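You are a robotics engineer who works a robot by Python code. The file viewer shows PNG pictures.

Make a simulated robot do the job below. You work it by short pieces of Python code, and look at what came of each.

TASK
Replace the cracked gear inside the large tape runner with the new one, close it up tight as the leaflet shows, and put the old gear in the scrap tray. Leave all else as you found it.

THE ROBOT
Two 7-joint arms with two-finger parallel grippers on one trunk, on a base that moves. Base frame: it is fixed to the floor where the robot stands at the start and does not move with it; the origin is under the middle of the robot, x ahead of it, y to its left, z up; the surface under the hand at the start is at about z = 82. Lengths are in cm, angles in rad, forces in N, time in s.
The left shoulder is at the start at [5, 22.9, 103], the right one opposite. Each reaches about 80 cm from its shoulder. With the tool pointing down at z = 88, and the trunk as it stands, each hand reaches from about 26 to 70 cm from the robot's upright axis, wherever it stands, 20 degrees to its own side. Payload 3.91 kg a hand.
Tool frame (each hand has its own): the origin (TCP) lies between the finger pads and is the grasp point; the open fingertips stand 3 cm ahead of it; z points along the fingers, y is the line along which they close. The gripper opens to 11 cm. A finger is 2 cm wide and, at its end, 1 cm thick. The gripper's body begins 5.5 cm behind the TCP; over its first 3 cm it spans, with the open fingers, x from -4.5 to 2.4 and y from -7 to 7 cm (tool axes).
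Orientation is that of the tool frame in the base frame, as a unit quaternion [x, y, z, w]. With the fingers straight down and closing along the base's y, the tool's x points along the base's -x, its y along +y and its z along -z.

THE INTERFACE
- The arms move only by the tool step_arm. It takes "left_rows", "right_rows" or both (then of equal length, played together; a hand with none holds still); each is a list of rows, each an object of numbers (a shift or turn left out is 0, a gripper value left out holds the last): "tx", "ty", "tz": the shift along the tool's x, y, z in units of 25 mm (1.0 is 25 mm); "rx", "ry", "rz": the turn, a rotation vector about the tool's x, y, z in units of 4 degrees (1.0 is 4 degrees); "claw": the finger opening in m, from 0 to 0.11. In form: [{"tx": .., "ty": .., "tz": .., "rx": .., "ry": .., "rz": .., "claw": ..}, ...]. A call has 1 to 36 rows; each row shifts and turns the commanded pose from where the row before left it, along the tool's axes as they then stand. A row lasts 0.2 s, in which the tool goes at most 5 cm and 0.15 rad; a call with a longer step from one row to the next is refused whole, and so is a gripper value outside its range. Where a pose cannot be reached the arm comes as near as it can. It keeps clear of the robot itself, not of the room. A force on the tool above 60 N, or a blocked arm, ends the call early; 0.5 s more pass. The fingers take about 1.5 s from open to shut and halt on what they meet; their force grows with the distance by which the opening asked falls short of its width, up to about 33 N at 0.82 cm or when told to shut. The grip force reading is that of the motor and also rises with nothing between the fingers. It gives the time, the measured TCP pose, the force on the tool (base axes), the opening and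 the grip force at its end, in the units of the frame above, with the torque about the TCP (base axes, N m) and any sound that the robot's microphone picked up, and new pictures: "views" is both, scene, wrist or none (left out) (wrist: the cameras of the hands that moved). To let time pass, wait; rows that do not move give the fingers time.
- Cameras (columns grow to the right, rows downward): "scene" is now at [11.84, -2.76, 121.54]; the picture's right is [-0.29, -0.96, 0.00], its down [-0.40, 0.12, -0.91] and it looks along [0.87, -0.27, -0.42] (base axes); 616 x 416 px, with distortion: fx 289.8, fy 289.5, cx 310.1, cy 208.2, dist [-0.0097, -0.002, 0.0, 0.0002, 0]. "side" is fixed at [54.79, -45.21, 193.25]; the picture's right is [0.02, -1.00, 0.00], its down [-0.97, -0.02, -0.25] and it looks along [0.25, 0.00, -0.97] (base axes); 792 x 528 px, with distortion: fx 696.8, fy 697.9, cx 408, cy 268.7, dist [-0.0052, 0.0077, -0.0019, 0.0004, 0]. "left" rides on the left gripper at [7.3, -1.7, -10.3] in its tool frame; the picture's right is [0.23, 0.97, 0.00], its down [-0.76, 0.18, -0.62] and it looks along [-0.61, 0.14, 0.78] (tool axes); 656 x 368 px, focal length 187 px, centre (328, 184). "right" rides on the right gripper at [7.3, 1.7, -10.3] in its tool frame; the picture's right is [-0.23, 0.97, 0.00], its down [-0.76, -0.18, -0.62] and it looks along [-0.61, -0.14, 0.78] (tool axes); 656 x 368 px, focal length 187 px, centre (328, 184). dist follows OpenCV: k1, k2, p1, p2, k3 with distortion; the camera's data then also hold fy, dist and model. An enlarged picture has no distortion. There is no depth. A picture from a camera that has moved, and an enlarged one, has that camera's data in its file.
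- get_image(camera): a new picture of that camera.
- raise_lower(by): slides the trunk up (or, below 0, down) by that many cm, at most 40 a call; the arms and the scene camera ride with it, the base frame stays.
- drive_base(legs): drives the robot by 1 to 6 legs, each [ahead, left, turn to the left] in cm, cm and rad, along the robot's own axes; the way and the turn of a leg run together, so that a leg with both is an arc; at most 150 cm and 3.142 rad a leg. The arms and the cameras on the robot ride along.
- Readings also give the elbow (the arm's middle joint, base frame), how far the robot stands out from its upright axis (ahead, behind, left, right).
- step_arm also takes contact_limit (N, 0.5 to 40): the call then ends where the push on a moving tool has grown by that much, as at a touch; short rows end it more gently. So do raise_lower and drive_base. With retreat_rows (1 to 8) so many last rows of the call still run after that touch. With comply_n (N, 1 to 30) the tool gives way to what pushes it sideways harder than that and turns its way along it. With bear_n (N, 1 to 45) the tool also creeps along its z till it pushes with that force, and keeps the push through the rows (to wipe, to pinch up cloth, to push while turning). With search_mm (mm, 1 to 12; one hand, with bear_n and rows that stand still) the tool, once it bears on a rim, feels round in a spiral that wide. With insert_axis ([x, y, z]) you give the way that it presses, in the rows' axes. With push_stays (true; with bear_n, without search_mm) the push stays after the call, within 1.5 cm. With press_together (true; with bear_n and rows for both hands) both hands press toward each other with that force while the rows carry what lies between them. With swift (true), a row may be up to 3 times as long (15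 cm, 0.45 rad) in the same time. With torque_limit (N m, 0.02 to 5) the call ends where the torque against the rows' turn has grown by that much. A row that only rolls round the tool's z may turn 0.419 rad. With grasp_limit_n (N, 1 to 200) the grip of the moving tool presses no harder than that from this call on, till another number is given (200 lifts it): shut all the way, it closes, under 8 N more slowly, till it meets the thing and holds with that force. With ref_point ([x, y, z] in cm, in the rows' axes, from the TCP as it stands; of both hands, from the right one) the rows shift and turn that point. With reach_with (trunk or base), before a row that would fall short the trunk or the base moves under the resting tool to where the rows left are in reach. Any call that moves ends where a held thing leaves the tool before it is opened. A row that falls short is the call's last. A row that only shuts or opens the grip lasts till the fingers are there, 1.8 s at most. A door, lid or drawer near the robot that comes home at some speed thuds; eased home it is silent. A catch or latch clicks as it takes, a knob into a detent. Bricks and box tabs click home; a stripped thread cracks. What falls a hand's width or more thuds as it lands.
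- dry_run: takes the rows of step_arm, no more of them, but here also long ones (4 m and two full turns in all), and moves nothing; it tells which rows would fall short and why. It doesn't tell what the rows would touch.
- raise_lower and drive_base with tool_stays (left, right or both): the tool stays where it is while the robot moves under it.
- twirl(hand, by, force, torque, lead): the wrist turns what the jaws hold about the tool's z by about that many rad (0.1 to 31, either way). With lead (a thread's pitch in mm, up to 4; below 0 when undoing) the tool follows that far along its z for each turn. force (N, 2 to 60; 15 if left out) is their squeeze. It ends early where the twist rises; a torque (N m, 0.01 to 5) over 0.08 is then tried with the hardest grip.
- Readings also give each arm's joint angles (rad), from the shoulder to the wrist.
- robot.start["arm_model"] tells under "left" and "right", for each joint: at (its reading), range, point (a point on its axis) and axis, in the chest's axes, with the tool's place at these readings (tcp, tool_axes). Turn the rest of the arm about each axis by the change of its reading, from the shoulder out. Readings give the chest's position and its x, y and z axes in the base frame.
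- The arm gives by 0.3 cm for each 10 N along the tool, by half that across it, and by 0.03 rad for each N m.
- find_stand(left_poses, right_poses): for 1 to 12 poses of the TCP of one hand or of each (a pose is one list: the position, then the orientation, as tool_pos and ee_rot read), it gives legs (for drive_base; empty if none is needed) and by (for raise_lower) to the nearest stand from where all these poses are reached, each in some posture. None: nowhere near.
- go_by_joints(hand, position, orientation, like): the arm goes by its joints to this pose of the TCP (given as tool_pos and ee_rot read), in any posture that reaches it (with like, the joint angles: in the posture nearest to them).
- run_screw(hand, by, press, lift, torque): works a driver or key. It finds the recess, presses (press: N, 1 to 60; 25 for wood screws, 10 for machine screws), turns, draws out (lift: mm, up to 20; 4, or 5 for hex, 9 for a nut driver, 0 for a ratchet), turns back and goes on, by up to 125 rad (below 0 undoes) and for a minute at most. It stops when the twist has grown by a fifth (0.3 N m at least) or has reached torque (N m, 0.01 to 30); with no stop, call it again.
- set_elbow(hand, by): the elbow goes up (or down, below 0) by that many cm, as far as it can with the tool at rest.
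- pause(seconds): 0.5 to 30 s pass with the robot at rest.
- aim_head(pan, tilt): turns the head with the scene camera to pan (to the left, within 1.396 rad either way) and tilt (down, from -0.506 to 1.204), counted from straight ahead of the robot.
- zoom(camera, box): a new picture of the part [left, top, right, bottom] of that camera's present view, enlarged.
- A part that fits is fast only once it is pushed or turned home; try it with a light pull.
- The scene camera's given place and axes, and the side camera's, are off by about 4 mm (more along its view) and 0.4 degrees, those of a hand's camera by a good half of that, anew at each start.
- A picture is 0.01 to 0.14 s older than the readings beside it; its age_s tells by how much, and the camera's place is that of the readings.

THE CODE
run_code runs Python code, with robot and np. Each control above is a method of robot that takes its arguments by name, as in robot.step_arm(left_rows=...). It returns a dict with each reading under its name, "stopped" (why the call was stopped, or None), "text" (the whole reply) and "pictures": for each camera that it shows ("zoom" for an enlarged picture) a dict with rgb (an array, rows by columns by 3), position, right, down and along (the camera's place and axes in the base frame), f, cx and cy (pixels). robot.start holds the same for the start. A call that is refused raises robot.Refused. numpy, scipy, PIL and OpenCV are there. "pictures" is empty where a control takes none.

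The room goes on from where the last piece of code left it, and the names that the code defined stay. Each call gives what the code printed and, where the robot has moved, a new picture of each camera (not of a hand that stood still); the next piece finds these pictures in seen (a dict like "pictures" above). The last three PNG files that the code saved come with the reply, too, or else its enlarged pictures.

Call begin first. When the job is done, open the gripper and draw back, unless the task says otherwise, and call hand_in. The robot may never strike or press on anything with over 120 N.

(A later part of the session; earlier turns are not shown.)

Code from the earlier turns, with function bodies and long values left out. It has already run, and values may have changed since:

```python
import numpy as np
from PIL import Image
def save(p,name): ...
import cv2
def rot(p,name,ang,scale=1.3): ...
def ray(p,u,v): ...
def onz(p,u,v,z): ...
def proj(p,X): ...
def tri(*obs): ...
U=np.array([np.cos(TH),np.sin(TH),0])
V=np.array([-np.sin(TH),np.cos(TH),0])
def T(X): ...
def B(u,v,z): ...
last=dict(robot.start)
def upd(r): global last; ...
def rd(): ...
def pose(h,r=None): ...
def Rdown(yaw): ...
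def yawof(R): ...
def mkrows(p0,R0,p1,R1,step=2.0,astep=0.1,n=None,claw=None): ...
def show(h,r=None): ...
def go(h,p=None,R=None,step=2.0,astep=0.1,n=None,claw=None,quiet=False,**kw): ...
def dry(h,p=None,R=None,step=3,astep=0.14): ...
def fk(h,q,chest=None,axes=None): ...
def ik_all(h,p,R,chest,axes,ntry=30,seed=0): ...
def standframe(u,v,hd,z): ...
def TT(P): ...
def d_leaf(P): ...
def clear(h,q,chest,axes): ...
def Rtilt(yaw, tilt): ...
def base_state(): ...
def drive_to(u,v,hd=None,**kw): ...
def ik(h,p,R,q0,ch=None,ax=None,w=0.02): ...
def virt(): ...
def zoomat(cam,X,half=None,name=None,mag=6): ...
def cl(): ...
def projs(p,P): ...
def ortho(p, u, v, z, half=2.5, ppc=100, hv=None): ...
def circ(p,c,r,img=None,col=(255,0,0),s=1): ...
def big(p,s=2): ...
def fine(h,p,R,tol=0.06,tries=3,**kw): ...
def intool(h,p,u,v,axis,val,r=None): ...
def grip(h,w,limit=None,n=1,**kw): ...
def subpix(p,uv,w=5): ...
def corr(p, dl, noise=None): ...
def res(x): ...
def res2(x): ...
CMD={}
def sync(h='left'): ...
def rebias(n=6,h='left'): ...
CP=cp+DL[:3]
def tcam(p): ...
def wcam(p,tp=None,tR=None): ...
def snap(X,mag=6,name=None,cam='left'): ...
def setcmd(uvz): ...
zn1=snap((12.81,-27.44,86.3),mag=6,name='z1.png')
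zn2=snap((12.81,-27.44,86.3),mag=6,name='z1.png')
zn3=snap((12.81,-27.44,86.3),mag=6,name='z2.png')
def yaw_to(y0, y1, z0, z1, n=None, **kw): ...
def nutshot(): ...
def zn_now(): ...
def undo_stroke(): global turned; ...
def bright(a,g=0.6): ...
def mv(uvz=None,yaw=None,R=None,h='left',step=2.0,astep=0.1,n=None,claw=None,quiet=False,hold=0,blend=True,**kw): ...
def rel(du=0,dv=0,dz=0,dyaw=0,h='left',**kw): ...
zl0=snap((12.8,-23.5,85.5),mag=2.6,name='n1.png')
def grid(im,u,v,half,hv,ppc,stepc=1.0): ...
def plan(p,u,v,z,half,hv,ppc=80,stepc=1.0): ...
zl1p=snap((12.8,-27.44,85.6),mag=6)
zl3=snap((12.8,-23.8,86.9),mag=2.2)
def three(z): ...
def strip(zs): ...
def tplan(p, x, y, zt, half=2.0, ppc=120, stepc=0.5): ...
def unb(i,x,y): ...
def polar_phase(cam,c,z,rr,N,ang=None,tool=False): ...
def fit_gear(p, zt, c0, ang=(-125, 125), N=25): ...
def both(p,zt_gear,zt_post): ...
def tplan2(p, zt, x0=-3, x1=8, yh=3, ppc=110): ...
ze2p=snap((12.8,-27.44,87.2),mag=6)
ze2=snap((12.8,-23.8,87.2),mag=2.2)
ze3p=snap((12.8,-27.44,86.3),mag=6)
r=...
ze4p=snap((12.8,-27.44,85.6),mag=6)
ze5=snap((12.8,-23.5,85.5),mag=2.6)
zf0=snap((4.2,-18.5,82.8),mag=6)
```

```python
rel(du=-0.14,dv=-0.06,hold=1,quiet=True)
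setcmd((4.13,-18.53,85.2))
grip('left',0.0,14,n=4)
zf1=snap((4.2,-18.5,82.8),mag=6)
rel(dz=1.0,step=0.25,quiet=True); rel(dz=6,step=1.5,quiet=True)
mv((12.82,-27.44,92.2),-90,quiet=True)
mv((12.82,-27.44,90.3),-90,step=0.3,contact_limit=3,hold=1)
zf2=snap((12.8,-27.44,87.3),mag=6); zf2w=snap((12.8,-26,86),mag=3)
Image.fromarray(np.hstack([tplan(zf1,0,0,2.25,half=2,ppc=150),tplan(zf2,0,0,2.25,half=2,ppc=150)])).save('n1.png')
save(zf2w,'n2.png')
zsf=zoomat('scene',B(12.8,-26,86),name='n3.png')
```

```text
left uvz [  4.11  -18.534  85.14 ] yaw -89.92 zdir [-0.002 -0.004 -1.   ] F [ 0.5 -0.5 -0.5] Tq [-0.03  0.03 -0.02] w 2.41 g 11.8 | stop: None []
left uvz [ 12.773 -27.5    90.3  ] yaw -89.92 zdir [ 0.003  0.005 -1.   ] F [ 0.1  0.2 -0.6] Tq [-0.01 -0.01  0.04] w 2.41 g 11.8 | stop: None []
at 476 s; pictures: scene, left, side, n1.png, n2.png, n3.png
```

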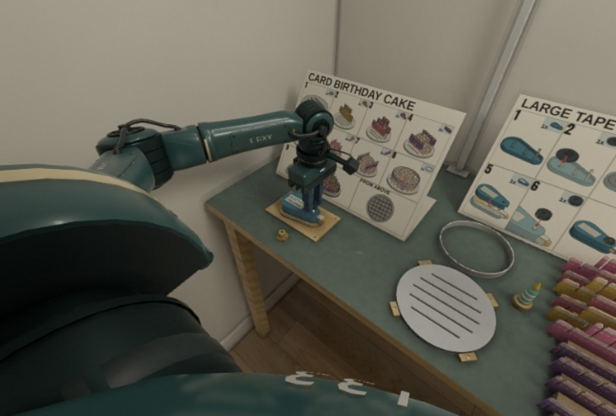

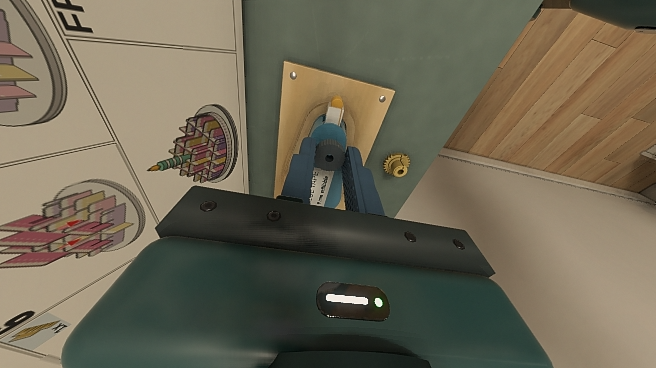

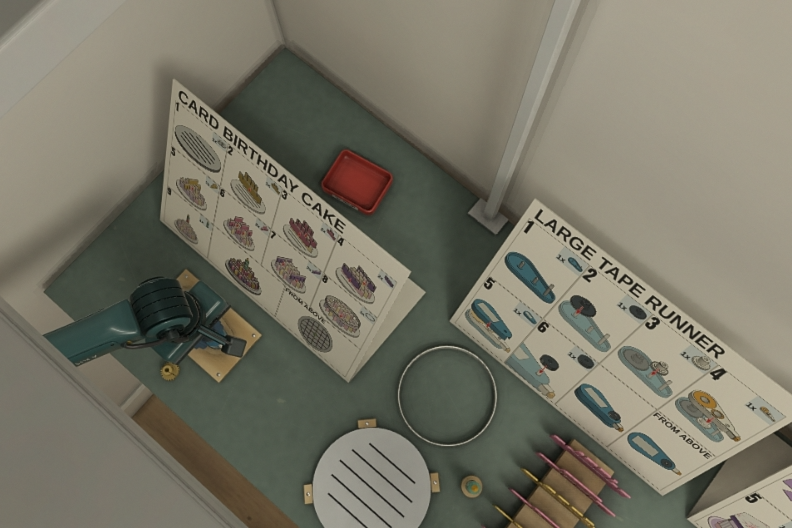

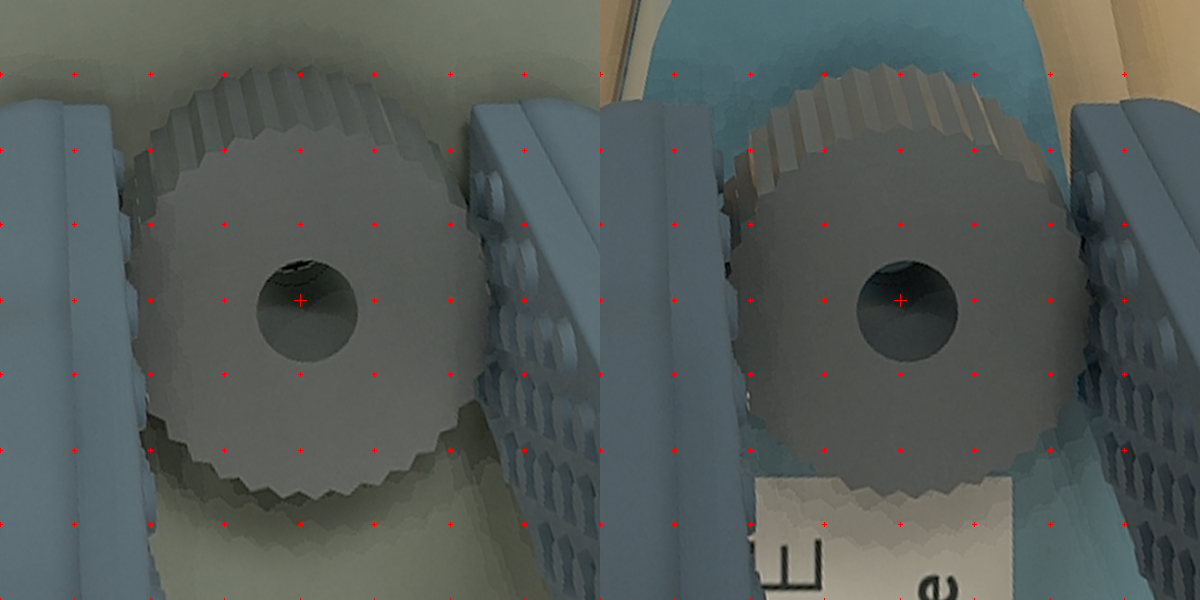

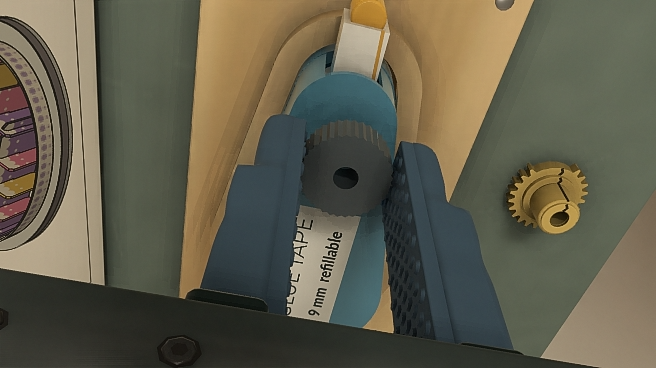

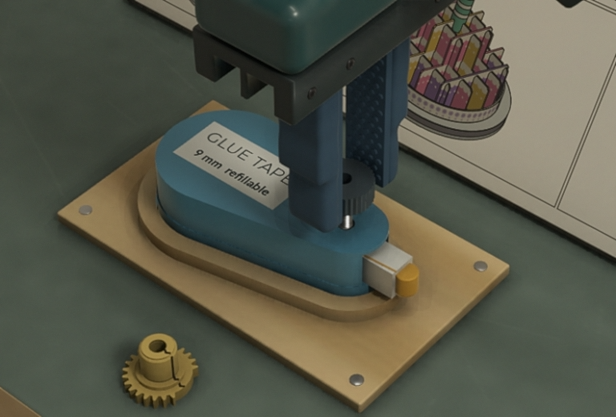

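```python
rel(du=0.09,hold=1,quiet=True)
setcmd((12.83,-27.47,90.3))
zf3w=snap((12.8,-26.5,86),mag=3)
Image.fromarray(tplan(zf3w,0,0,90.3-85.58,half=3.5,ppc=120,stepc=.5)).save('n1.png')
r=rel(dz=-1.5,step=0.05,contact_limit=2.5,hold=1)
print(T(CMD['left'][0]))
zf4=snap((12.8,-27.44,86.8),mag=6,name='n2.png')
zsf=zoomat('scene',B(12.8,-26,86),name='n3.png')
```

```text
left uvz [ 12.999 -27.51   89.12 ] yaw -89.92 zdir [ 0.003  0.005 -1.   ] F [-0.4 -0.1  0.8] Tq [-0.03  0.    0.  ] w 2.41 g 12.2 | stop: stopped in row 26 (left hand): the force on the tool changed by as much as was asked; the commanded pose now lies on the row's line, as far along as the tool got []
[ 12.83 -27.47  89.12]
at 482 s; pictures: scene, left, side, n1.png, n2.png, n3.png
```

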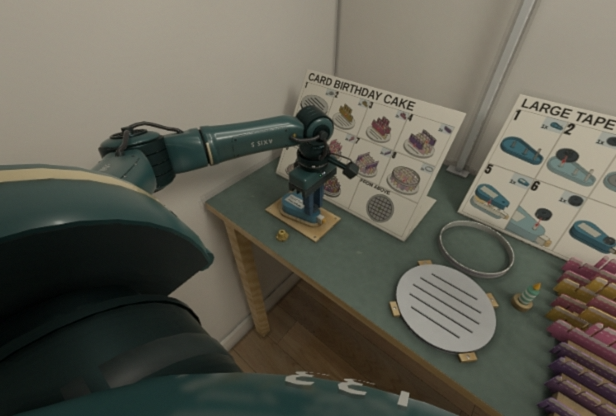

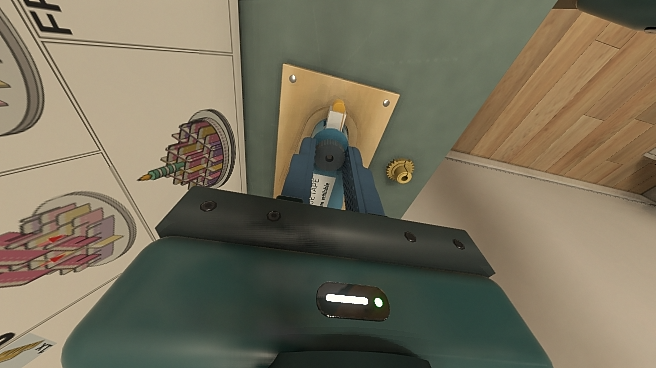

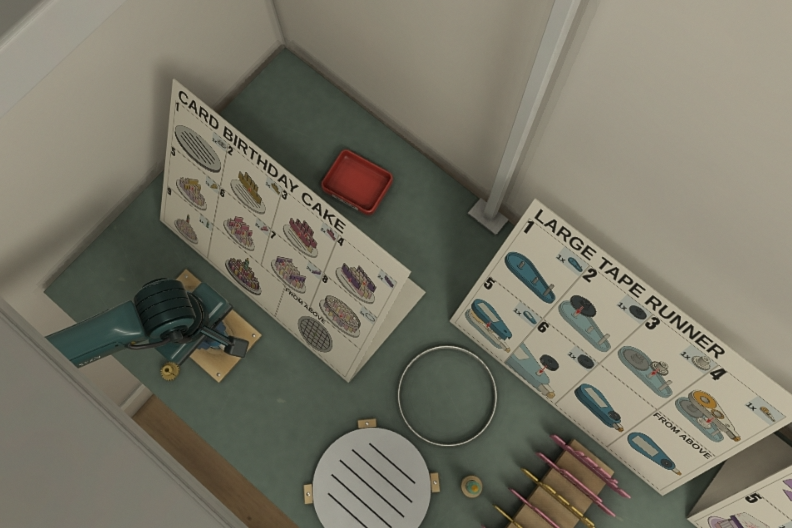

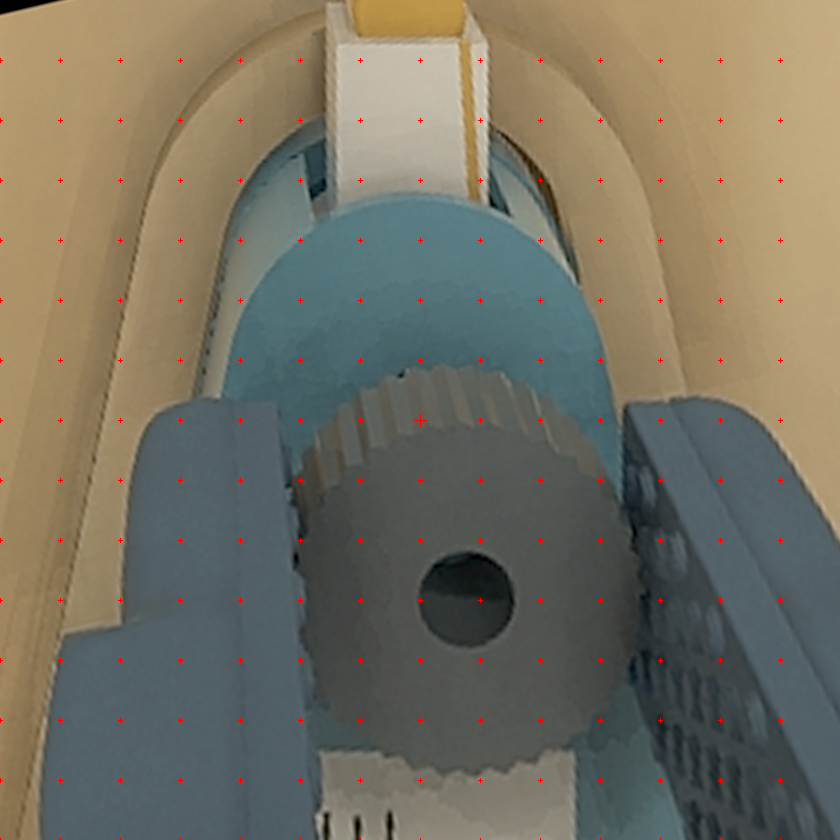

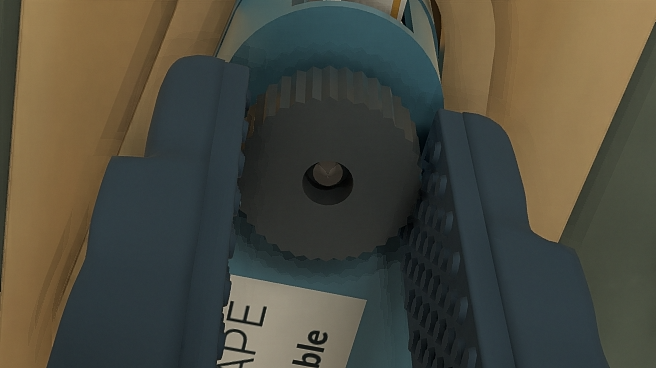

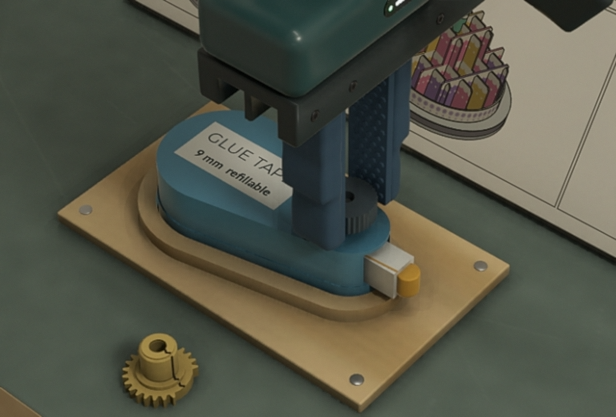

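```python
grip('left',0.032)
zf5=snap((12.8,-27.44,86.8),mag=6)
rel(dv=0.05,dyaw=95,n=7,hold=1)
zf6=snap((12.8,-27.44,86.8),mag=6)
Image.fromarray(np.hstack([tplan(zf5,0,0,2.25,half=1.6,ppc=180,stepc=.25),tplan(zf6,0,0,2.25,half=1.6,ppc=180,stepc=.25)])).save('n1.png')
```

```text
left uvz [ 12.937 -27.56   89.19 ] yaw -89.92 zdir [ 0.  0. -1.] F [ 0.7 -0.7  0. ] Tq [ 0.03 -0.05  0.01] w 3.24 g 0.0 | stop: None []
left uvz [ 12.827 -27.392  89.2  ] yaw 5.54 zdir [-0.005 -0.004 -1.   ] F [0.3 0.6 0.5] Tq [-0.01  0.    0.01] w 3.24 g 0.0 | stop: None []
at 485 s; pictures: scene, left, side, n1.png
```

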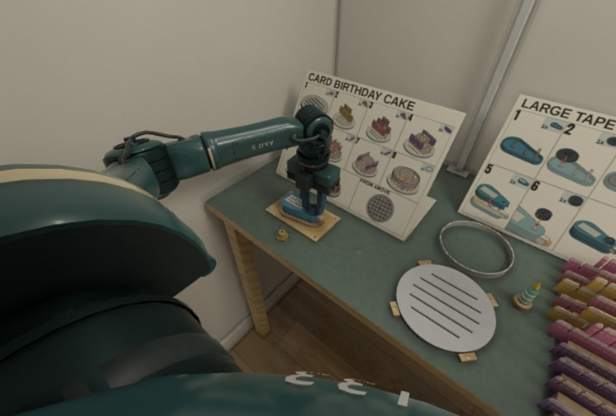

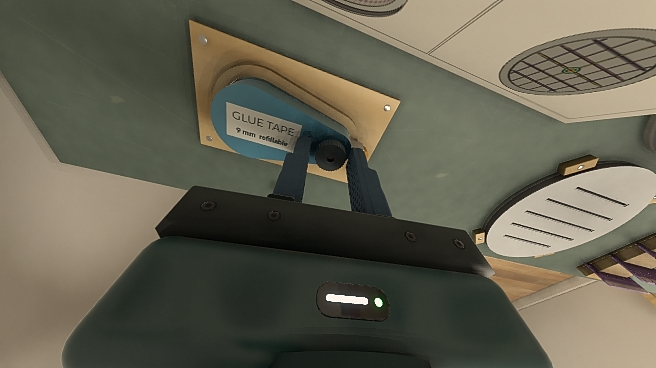

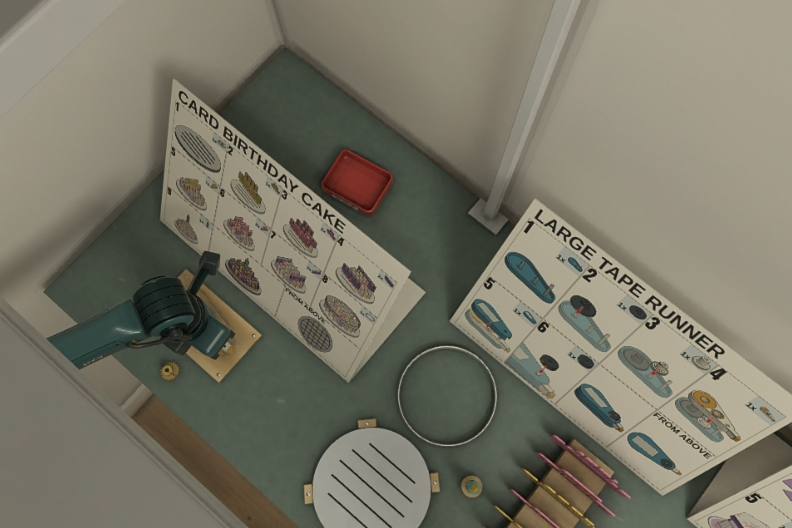

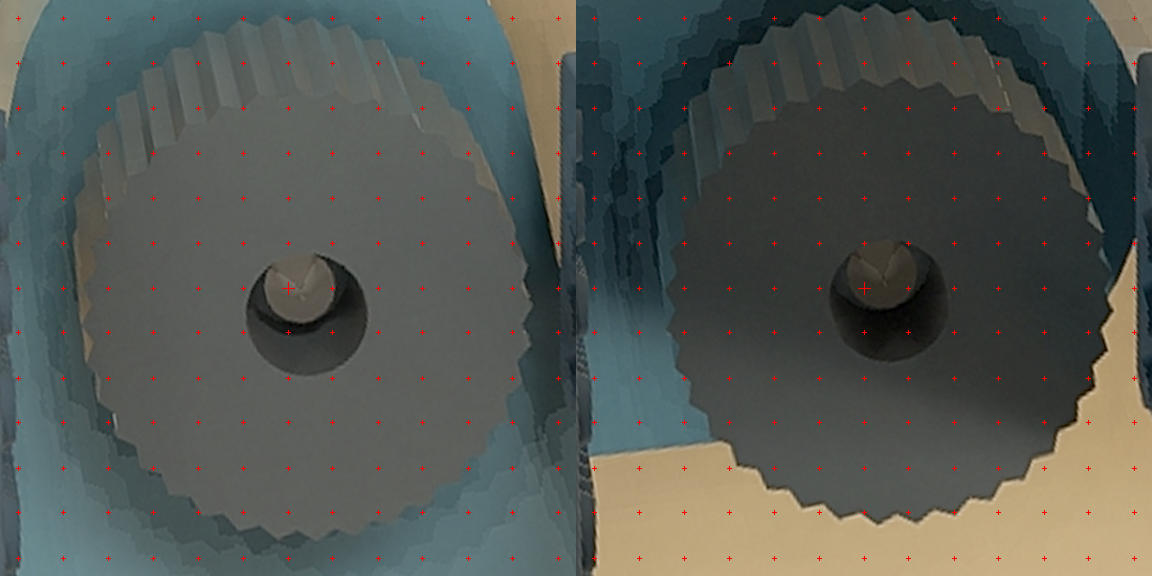

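```python
setcmd((12.83,-27.42,89.15))
NU,NV=12.83,-27.46
mv((NU,NV,89.02),5,hold=1,quiet=True)
on=0; ims=[]
def znut(): return max(88.8,89.02-0.1*on/360)
def on_stroke(first=False,tl=0.12):
    global on
    z=znut()
    if not first:
        upd(robot.step_arm(left_rows=[{'claw':0.032},{}]))
        yaw_to(-175,-85,0,z,quiet=True); yaw_to(-85,5,0,z,quiet=True)
    upd(robot.step_arm(left_rows=[{'claw':0.0},{},{}],grasp_limit_n=16))
    z=CMD['left'][0][2]
    if first: rel(dz=-0.08,hold=2); z-=0.08
    y0=yawof(CMD['left'][1])
    r=yaw_to(5,-85,0,z-0.025,n=9,quiet=True,torque_limit=tl,blend=False,hold=1)
    if not r['stopped']: r=yaw_to(-85,-175,0,z-0.05,n=9,hold=3,torque_limit=tl,blend=False)
    on+=(y0-yawof(CMD['left'][1]))%360
    nutshot()
    return r
for k in range(3):
    r=on_stroke(first=(k==0))
    if r['stopped']: break
print(on)
Image.fromarray(bright(np.hstack([big(i,2)[100:620,400:950] for i in ims]))).save('n1.png')
```

```text
left uvz [ 12.877 -27.39   89.06 ] yaw 5.28 zdir [-0.002 -0.005 -1.   ] F [-0.3  0.4  0.1] Tq [-0.03 -0.01 -0.02] w 2.37 g 15.4 | stop: None []
left uvz [ 12.947 -27.398  89.   ] yaw -175.08 zdir [ 0.002  0.001 -1.   ] F [-1.8 -1.9  1.8] Tq [ 0.03  0.01 -0.08] w 2.37 g 15.2 | stop: None []
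left uvz [ 12.804 -27.411  89.   ] yaw -174.97 zdir [ 0.003 -0.001 -1.   ] F [-0.6 -1.2 -0.2] Tq [-0.03 -0.01  0.01] w 2.37 g 14.8 | stop: None []
left uvz [ 12.838 -27.486  88.72 ] yaw -175.19 zdir [ 0.001 -0.004 -1.   ] F [-0.7  0.4  0.3] Tq [-0.02 -0.01 -0.04] w 2.37 g 15.6 | stop: None []
540.1766122292466
at 512 s; pictures: scene, left, side, n1.png
```

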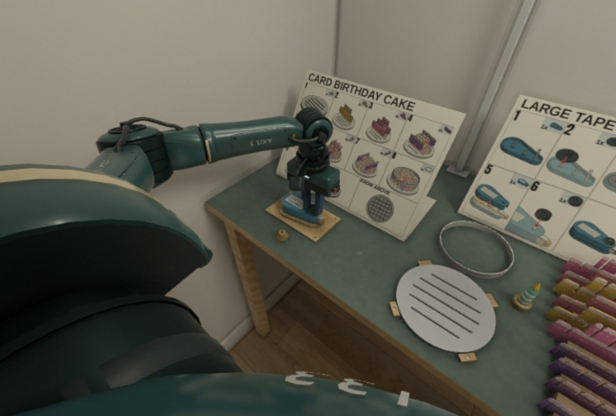

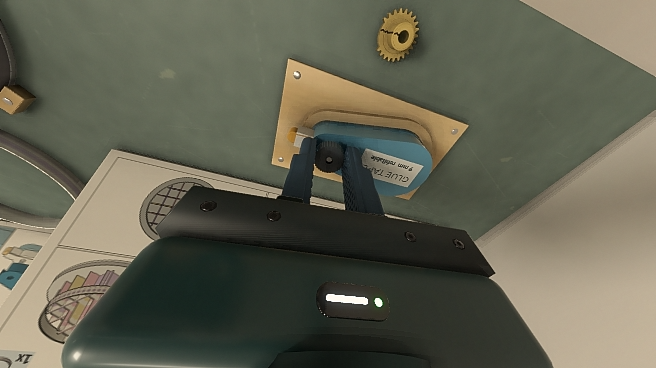

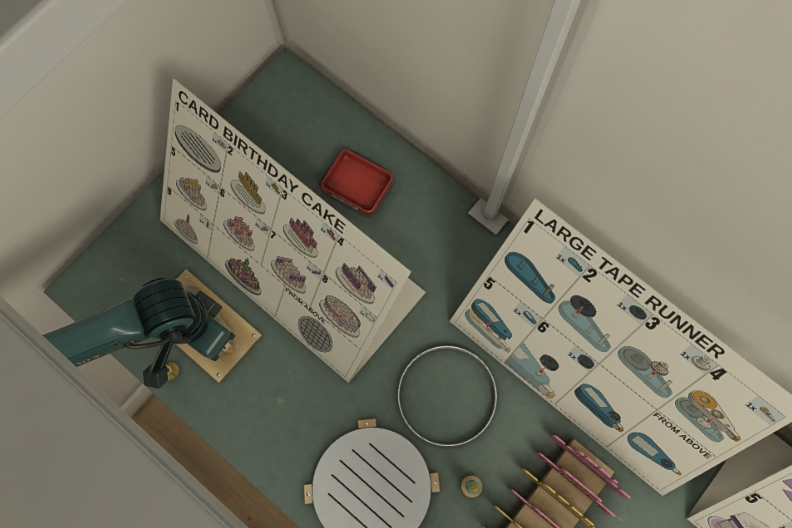

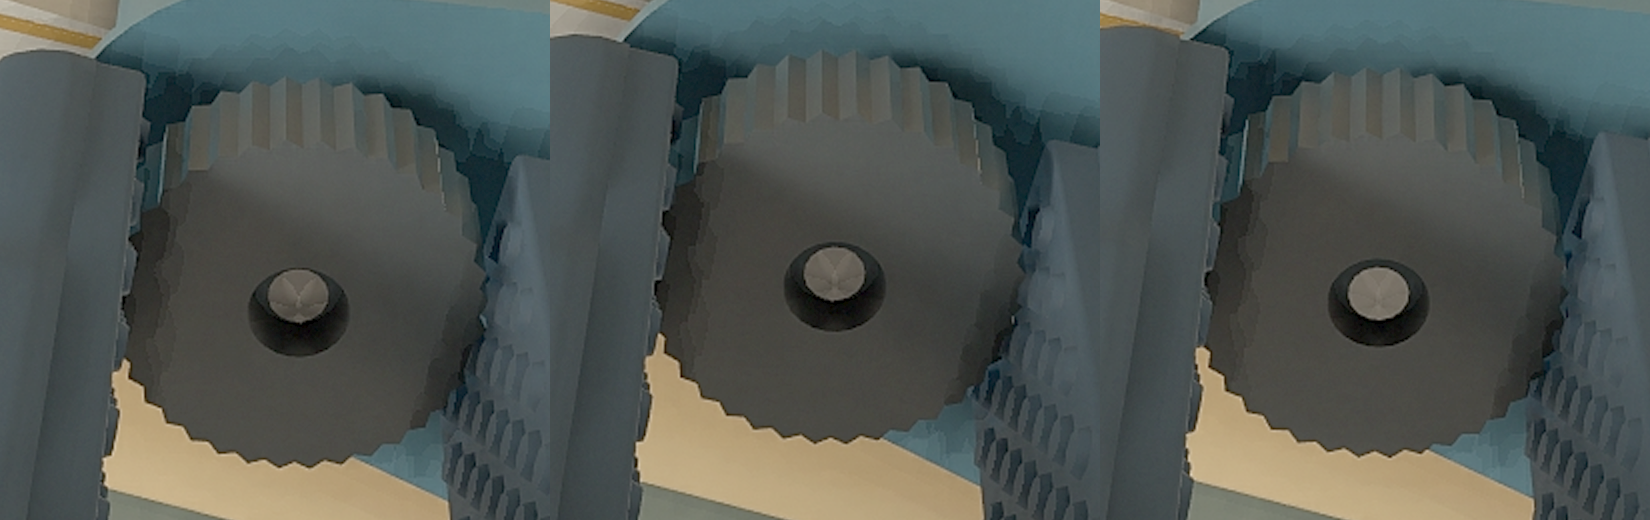

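```python
def znut(): return max(88.87,89.02-0.1*on/360)
ims=[]
for k in range(4):
    r=on_stroke()
    if r['stopped']: break
print(on)
Image.fromarray(bright(np.hstack([big(i,2)[100:620,400:950] for i in ims]))).save('n1.png')
```

```text
left uvz [ 12.914 -27.373  88.89 ] yaw -174.97 zdir [-0.004 -0.002 -1.   ] F [ 0.1 -2.8  0.3] Tq [-0.09  0.02 -0.02] w 2.39 g 14.6 | stop: None []
left uvz [ 12.819 -27.541  88.88 ] yaw -175.08 zdir [-0.003 -0.003 -1.   ] F [-1.2  1.6  0. ] Tq [ 0.08  0.05 -0.01] w 2.39 g 15.3 | stop: None []
left uvz [ 12.877 -27.326  89.   ] yaw -175.08 zdir [ 0.003 -0.001 -1.   ] F [-1.1  0.4 -0.6] Tq [-0.   -0.01  0.  ] w 2.37 g 15.0 | stop: None []
left uvz [ 12.857 -27.509  89.07 ] yaw -174.97 zdir [ 0.  0. -1.] F [-0.6 -0.5  0.3] Tq [ 0.02  0.02 -0.05] w 2.39 g 15.8 | stop: None []
1260.0427610056
at 552 s; pictures: scene, side
```

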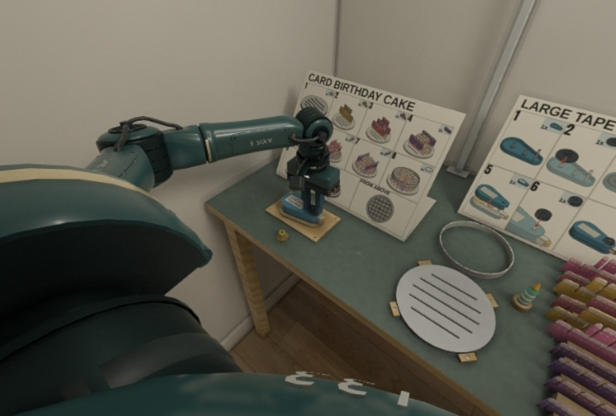

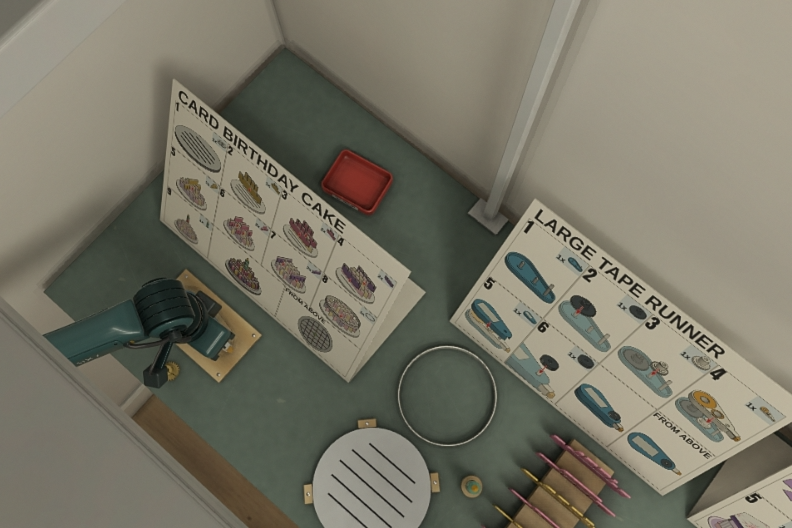

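View /workdir/runs/start0/n1.png

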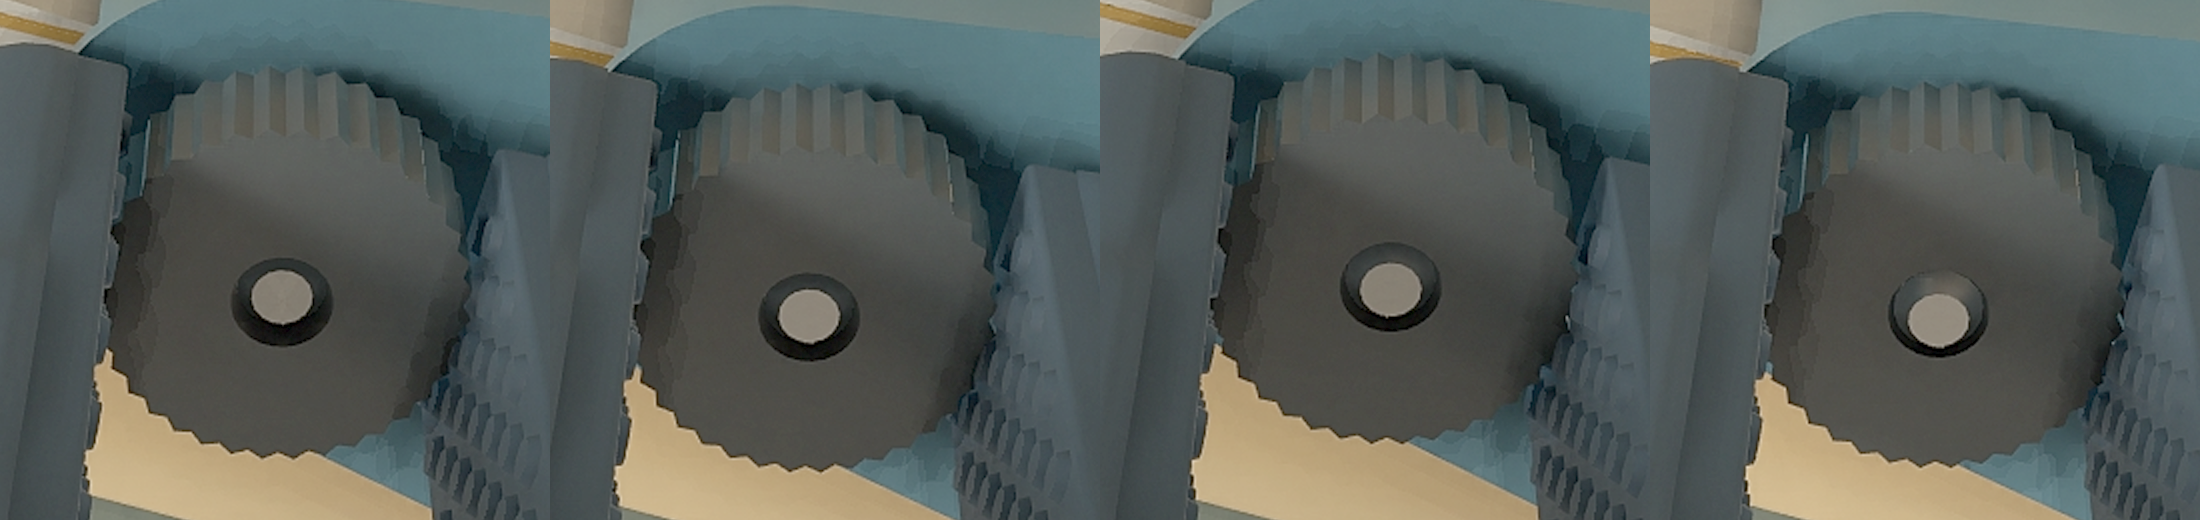

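```python
def regrip(force=22):
    upd(robot.step_arm(left_rows=[{'claw':0.032},{}]))
    y=yawof(CMD['left'][1])
    yaw_to(y,(y+5)/2,0,88.82,n=7,quiet=True); yaw_to((y+5)/2,5,0,88.82,n=7,quiet=True)
    mv((NU,NV,88.82),5,hold=1,quiet=True)
    grip('left',0.0,force,n=3)
def tq(n=1.0):
    r=upd(robot.pause(seconds=n)); t=[r['left_torque'][2]]
    for i in range(3): r=upd(robot.pause(seconds=0.5)); t.append(r['left_torque'][2])
    return float(np.mean(t))
regrip()
curve=[]
def turn_step(d):
    global on
    y0=yawof(CMD['left'][1])
    r=rel(dyaw=-d,dz=-0.1*d/360,astep=0.06,hold=1,torque_limit=0.2,quiet=True)
    on+=(y0-yawof(CMD['left'][1]))%360; t=tq(); curve.append((on,t)); f=np.array(last['left_force'])
    print(round(on),round(yawof(pose('left')[1]),1),round(t,3),np.round([f@U,f@V,f[2]],1),r['stopped'],[l for l in r['text'].split('\n') if 'sound' in l.lower() or 'click' in l.lower()])
    return t,r
for d in (40,30,20,15,15,15,10,10,10,10):
    t,r=turn_step(d)
    if t>0.14 or r['stopped']: break
z=nutshot(); Image.fromarray(bright(np.hstack([big(i,2)[100:620,400:950] for i in (zn2,z)]))).save('m1.png')
```

```text
left uvz [ 12.993 -27.502  89.07 ] yaw 5.03 zdir [-0.    -0.004 -1.   ] F [-0.5 -0.2 -0.5] Tq [-0.02 -0.01  0.  ] w 2.35 g 19.2 | stop: None []
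1300 -34.8 0.022 [ 0.8 -0.7  0.3] None []
1330 -65.1 0.03 [-0.4 -0.1 -0.8] None []
1350 -84.6 0.033 [-1.7 -2.5 -0.3] None []
1365 -99.7 0.033 [-0.2 -0.4  0.7] None []
1380 -115.0 0.05 [-0.4 -2.7  1. ] None []
1395 -130.0 0.025 [-0.2  0.2 -0.4] None []
1405 -139.7 0.012 [-1.5 -0.6  0. ] None []
1415 -149.8 0.038 [-0.7 -0.7  1.5] None []
1425 -159.6 0.068 [-0.2 -0.3  0.3] None []
1435 -169.6 0.08 [-1.3 -1.9  0. ] None []
at 599 s; pictures: scene, left, side, m1.png
```

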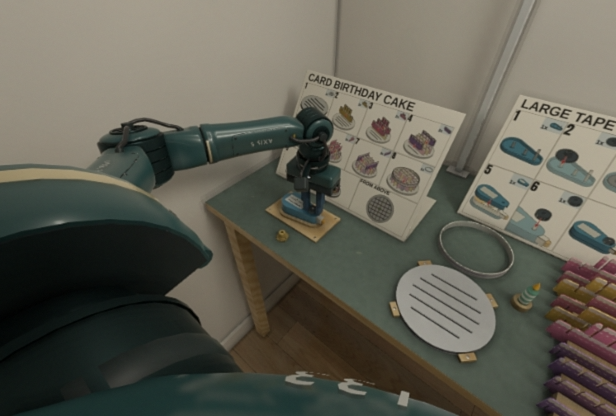

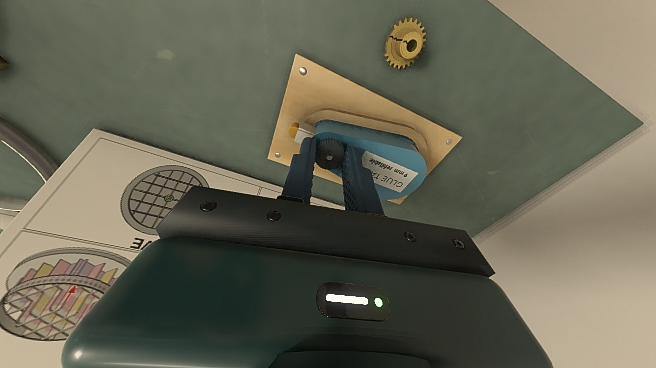

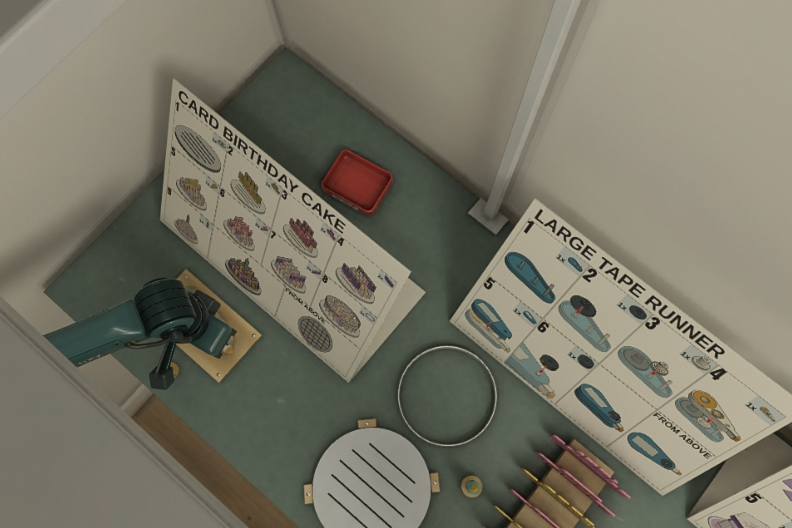

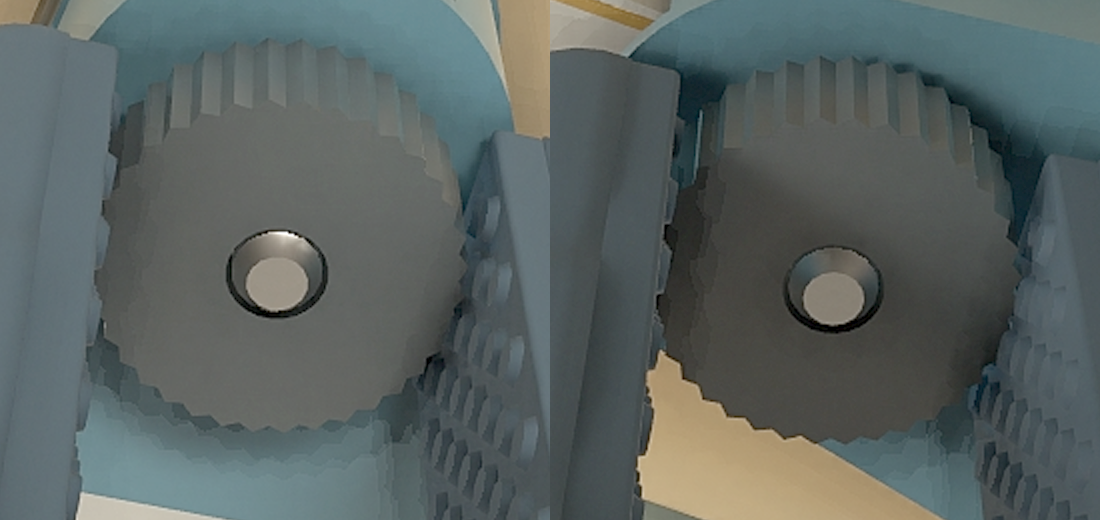

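```python
upd(robot.step_arm(left_rows=[{'claw':0.032},{}]))
yaw_to(-170,-110,0,88.8,n=5,quiet=True); yaw_to(-110,-60,0,88.8,n=5,quiet=True)
for i in range(2): mv((NU,NV,88.8),-60,hold=1)
grip('left',0.0,24,n=3)
for d in (8,8,6,6,6,6,6,6):
    t,r=turn_step(d)
    if t>0.175 or r['stopped']: break
z=nutshot(); Image.fromarray(bright(np.hstack([big(i,2)[100:620,400:950] for i in (zn2,z)]))).save('m2.png')
```

```text
left uvz [ 12.85  -27.515  88.89 ] yaw -60.08 zdir [-0.004  0.001 -1.   ] F [ 0.4  0.  -0.1] Tq [ 0.01 -0.   -0.04] w 3.17 g 0.0 | stop: None []
left uvz [ 12.85  -27.515  88.89 ] yaw -60.17 zdir [-0.004 -0.001 -1.   ] F [0.5 0.3 0.1] Tq [-0.01  0.02 -0.02] w 3.17 g 0.1 | stop: None []
left uvz [ 12.834 -27.528  88.89 ] yaw -60.08 zdir [-0.002 -0.002 -1.   ] F [-1.1 -1.9  1.6] Tq [-0.07  0.07  0.08] w 2.42 g 21.3 | stop: None []
1443 -67.8 0.077 [-0.4 -2.2  0.6] None []
1451 -76.0 0.098 [-1.7 -1.5  1.9] None []
1457 -81.9 0.085 [-1.2 -2.9  1.1] None []
1463 -87.9 0.073 [-1.3 -1.8  2.1] None []
1469 -93.8 0.11 [-2.1 -0.7  1.5] None []
1475 -100.0 0.073 [-1.4 -1.1  2.2] None []
1481 -105.7 0.062 [ 0.5 -0.5 -0.3] None []
1487 -111.7 0.073 [-0.2 -0.  -0.2] None []
at 635 s; pictures: scene, left, side, m2.png
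```

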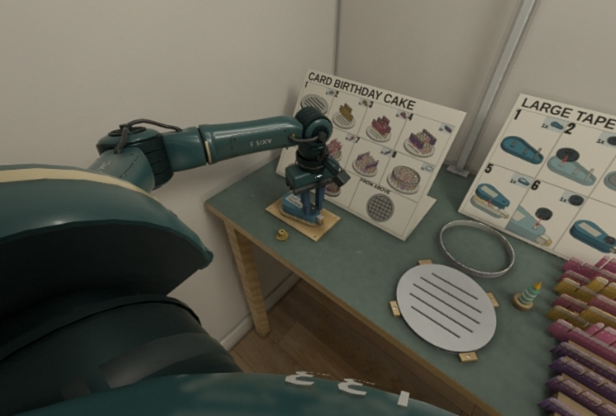

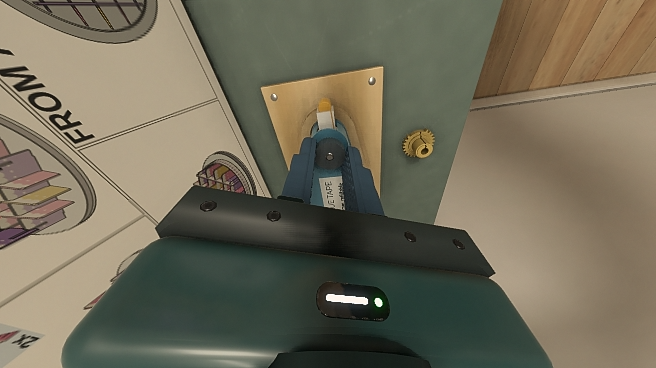

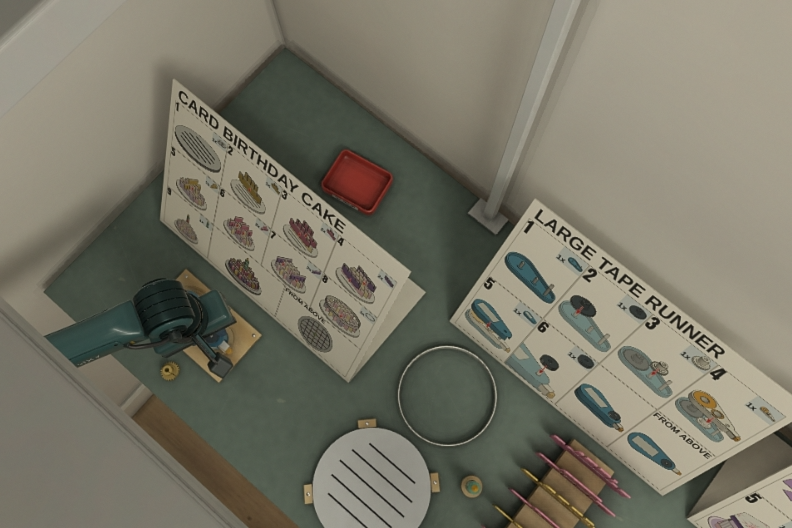

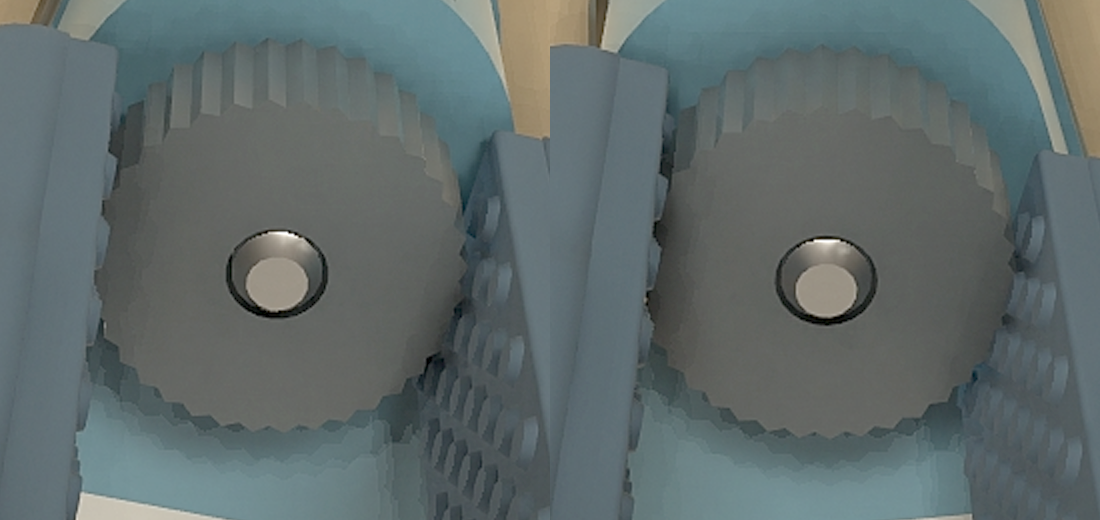

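```python
def nutfit(p,zt=2.3,show_=None):
    ppc=400; im=tplan(p,0,0,zt,half=0.7,ppc=ppc,stepc=5).astype(np.float32)
    g=cv2.GaussianBlur(im[...,0],(0,0),2); c0=im.shape[0]/2-.5
    t=np.linspace(0,2*np.pi,72,endpoint=False)
    def score(cx,cy,r,sgn):
        s=0
        for d,w in ((-3,1),(3,-1)):
            s=s+w*cv2.remap(g,(cx+(r+d)*np.cos(t)).astype(np.float32)[None],(cy+(r+d)*np.sin(t)).astype(np.float32)[None],cv2.INTER_LINEAR)[0]
        return np.mean(np.clip(sgn*s,-12,12))
    from scipy.optimize import minimize
    out=[]
    for r0,sg in ((0.336,-1),(0.205,1)):
        cand=max((score(c0+dx,c0+dy,r0*ppc,sg),dx,dy) for dx in range(-90,91,4) for dy in range(-110,111,4))
        s=minimize(lambda x:-score(x[0],x[1],x[2],sg),[c0+cand[1],c0+cand[2],r0*ppc],method='Nelder-Mead',options=dict(initial_simplex=np.array([c0+cand[1],c0+cand[2],r0*ppc])+np.vstack([np.zeros(3),2*np.eye(3)])))
        out.append(np.array([(c0-s.x[1])/ppc,(s.x[0]-c0)/ppc,s.x[2]/ppc]))
    hole,post=out
    # height of the post's top over the nut's top, from the parallax
    lever=np.array([CP[0]-hole[0],CP[1]-hole[1]]); d=hole[:2]-post[:2]
    hgt=(d@lever)/(lever@lever)*(zt-CP[2])
    return hole,post,hgt
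for nm,p in [('start',zn2),('start0',zn1),('-40',zn3),('1260',ims[3]),('1435',ims[4]),('1487',ims[5])]:
    h,po,hg=nutfit(p); print(nm,h,po,round(hg,4),[np.round(polar_phase(tcam(p),h[:2],2.3,[1.18,1.2,1.22],N,(140,220),tool=True),2) for N in (36,)])
```

```text
start [-0.055  0.065  0.341] [-0.135  0.085  0.205] 0.1396 [array([4.2 , 0.76])]
start0 [-0.145  0.085  0.336] [-0.225  0.105  0.205] 0.1379 [array([4.37, 0.89])]
-40 [-0.057  0.069  0.34 ] [-0.141  0.085  0.207] 0.1456 [array([-4.96,  0.35])]
1260 [-0.104  0.036  0.334] [-0.165  0.055  0.205] 0.1073 [array([-2.71, 12.27])]
1435 [0.002 0.038 0.335] [-0.075  0.055  0.205] 0.1338 [array([-2.41, 11.93])]
1487 [0.045 0.055 0.336] [-0.035  0.065  0.205] 0.1373 [array([-4.65,  2.98])]
at 635 s; pictures: none, as the robot has not moved
```

```python
def edgecirc(p,c,r,sg,zt,w=0.035):
    cam=tcam(p); g=cv2.GaussianBlur(p['rgb'][...,0].astype(np.float32),(0,0),0.7)
    c=np.array(c[:2],float)
    for it in range(3):
        t=np.linspace(0,2*np.pi,120,endpoint=False); rr=r+np.linspace(-w,w,41)
        P=np.stack([c[0]+np.outer(np.cos(t),rr),c[1]+np.outer(np.sin(t),rr),np.full((120,41),zt)],-1).reshape(-1,3)
        m=projs(cam,P).astype(np.float32).reshape(120,41,2); v=cv2.remap(g,m[...,0],m[...,1],cv2.INTER_CUBIC)
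        d=-sg*np.gradient(cv2.GaussianBlur(v,(7,1),1.5),axis=1); k=d.argmax(1); wt=np.clip(d.max(1),0,None); re=rr[k]
        A=np.c_[np.cos(t),np.sin(t),np.ones(120)]; wt=np.minimum(wt,np.median(wt))
        for j in range(4):
            sol=np.linalg.lstsq(A*wt[:,None],re*wt,rcond=None)[0]; e=re-A@sol; wt=wt*(np.abs(e)<max(0.008,2*e.std()))
        c=c+sol[:2]; r=sol[2]
    return np.r_[c,r]
def height(p,zt=2.3):
    h,po,_=nutfit(p,zt); h=edgecirc(p,h,h[2],-1,zt); po=edgecirc(p,po,po[2],1,zt)
    lever=np.array([CP[0]-h[0],CP[1]-h[1]]); d=h[:2]-po[:2]
    return round((d@lever)/(lever@lever)*(zt-CP[2]),4),h,po
for nm,p in [('start',zn2),('start0',zn1),('-40',zn3),('900',ims[1]),('1080',ims[2]),('1260',ims[3]),('1435',ims[4]),('1487',ims[5])]: print(nm,*height(p))
za=nutshot()
r=rel(dyaw=-5,astep=0.03,torque_limit=0.2); on+=5; print(r['text'].split('\n')[-3:])
print(tq())
zb_=nutshot(); print(height(zb_)[0])
Image.fromarray(np.hstack([tplan(q,0,0,2.3,half=1.6,ppc=220,stepc=.25) for q in (za,zb_)])).save('m3.png')
```

```text
start 0.1261 [-0.061  0.064  0.341] [-0.134  0.081  0.204]
start0 0.1287 [-0.148  0.078  0.341] [-0.222  0.096  0.204]
-40 0.1181 [-0.063  0.066  0.341] [-0.131  0.082  0.203]
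900 -0.0199 [-0.134  0.053  0.338] [-0.123  0.051  0.201]
1080 0.03 [0.047 0.041 0.336] [0.03  0.045 0.2  ]
1260 0.0829 [-0.115  0.037  0.335] [-0.163  0.049  0.2  ]
1435 0.1212 [0.002 0.034 0.335] [-0.067  0.052  0.2  ]
1487 0.1278 [0.045 0.049 0.338] [-0.028  0.066  0.202]
left uvz [ 12.788 -27.36   88.83 ] yaw -116.40 zdir [ 0.004 -0.001 -1.   ] F [-0.3  0.   1.1] Tq [0.02 0.01 0.28] w 2.35 g 20.2 | stop: None []
['chest position: [9.63, -13.37, 118.57]', 'chest axes: [[0.7747, -0.6323, 0.0], [0.6323, 0.7747, 0.0], [0.0, 0.0, 1.0]]', 'head pan, tilt: [0.702, 0.752]']
0.065
0.1272
at 639 s; pictures: scene, left, side, m3.png
```

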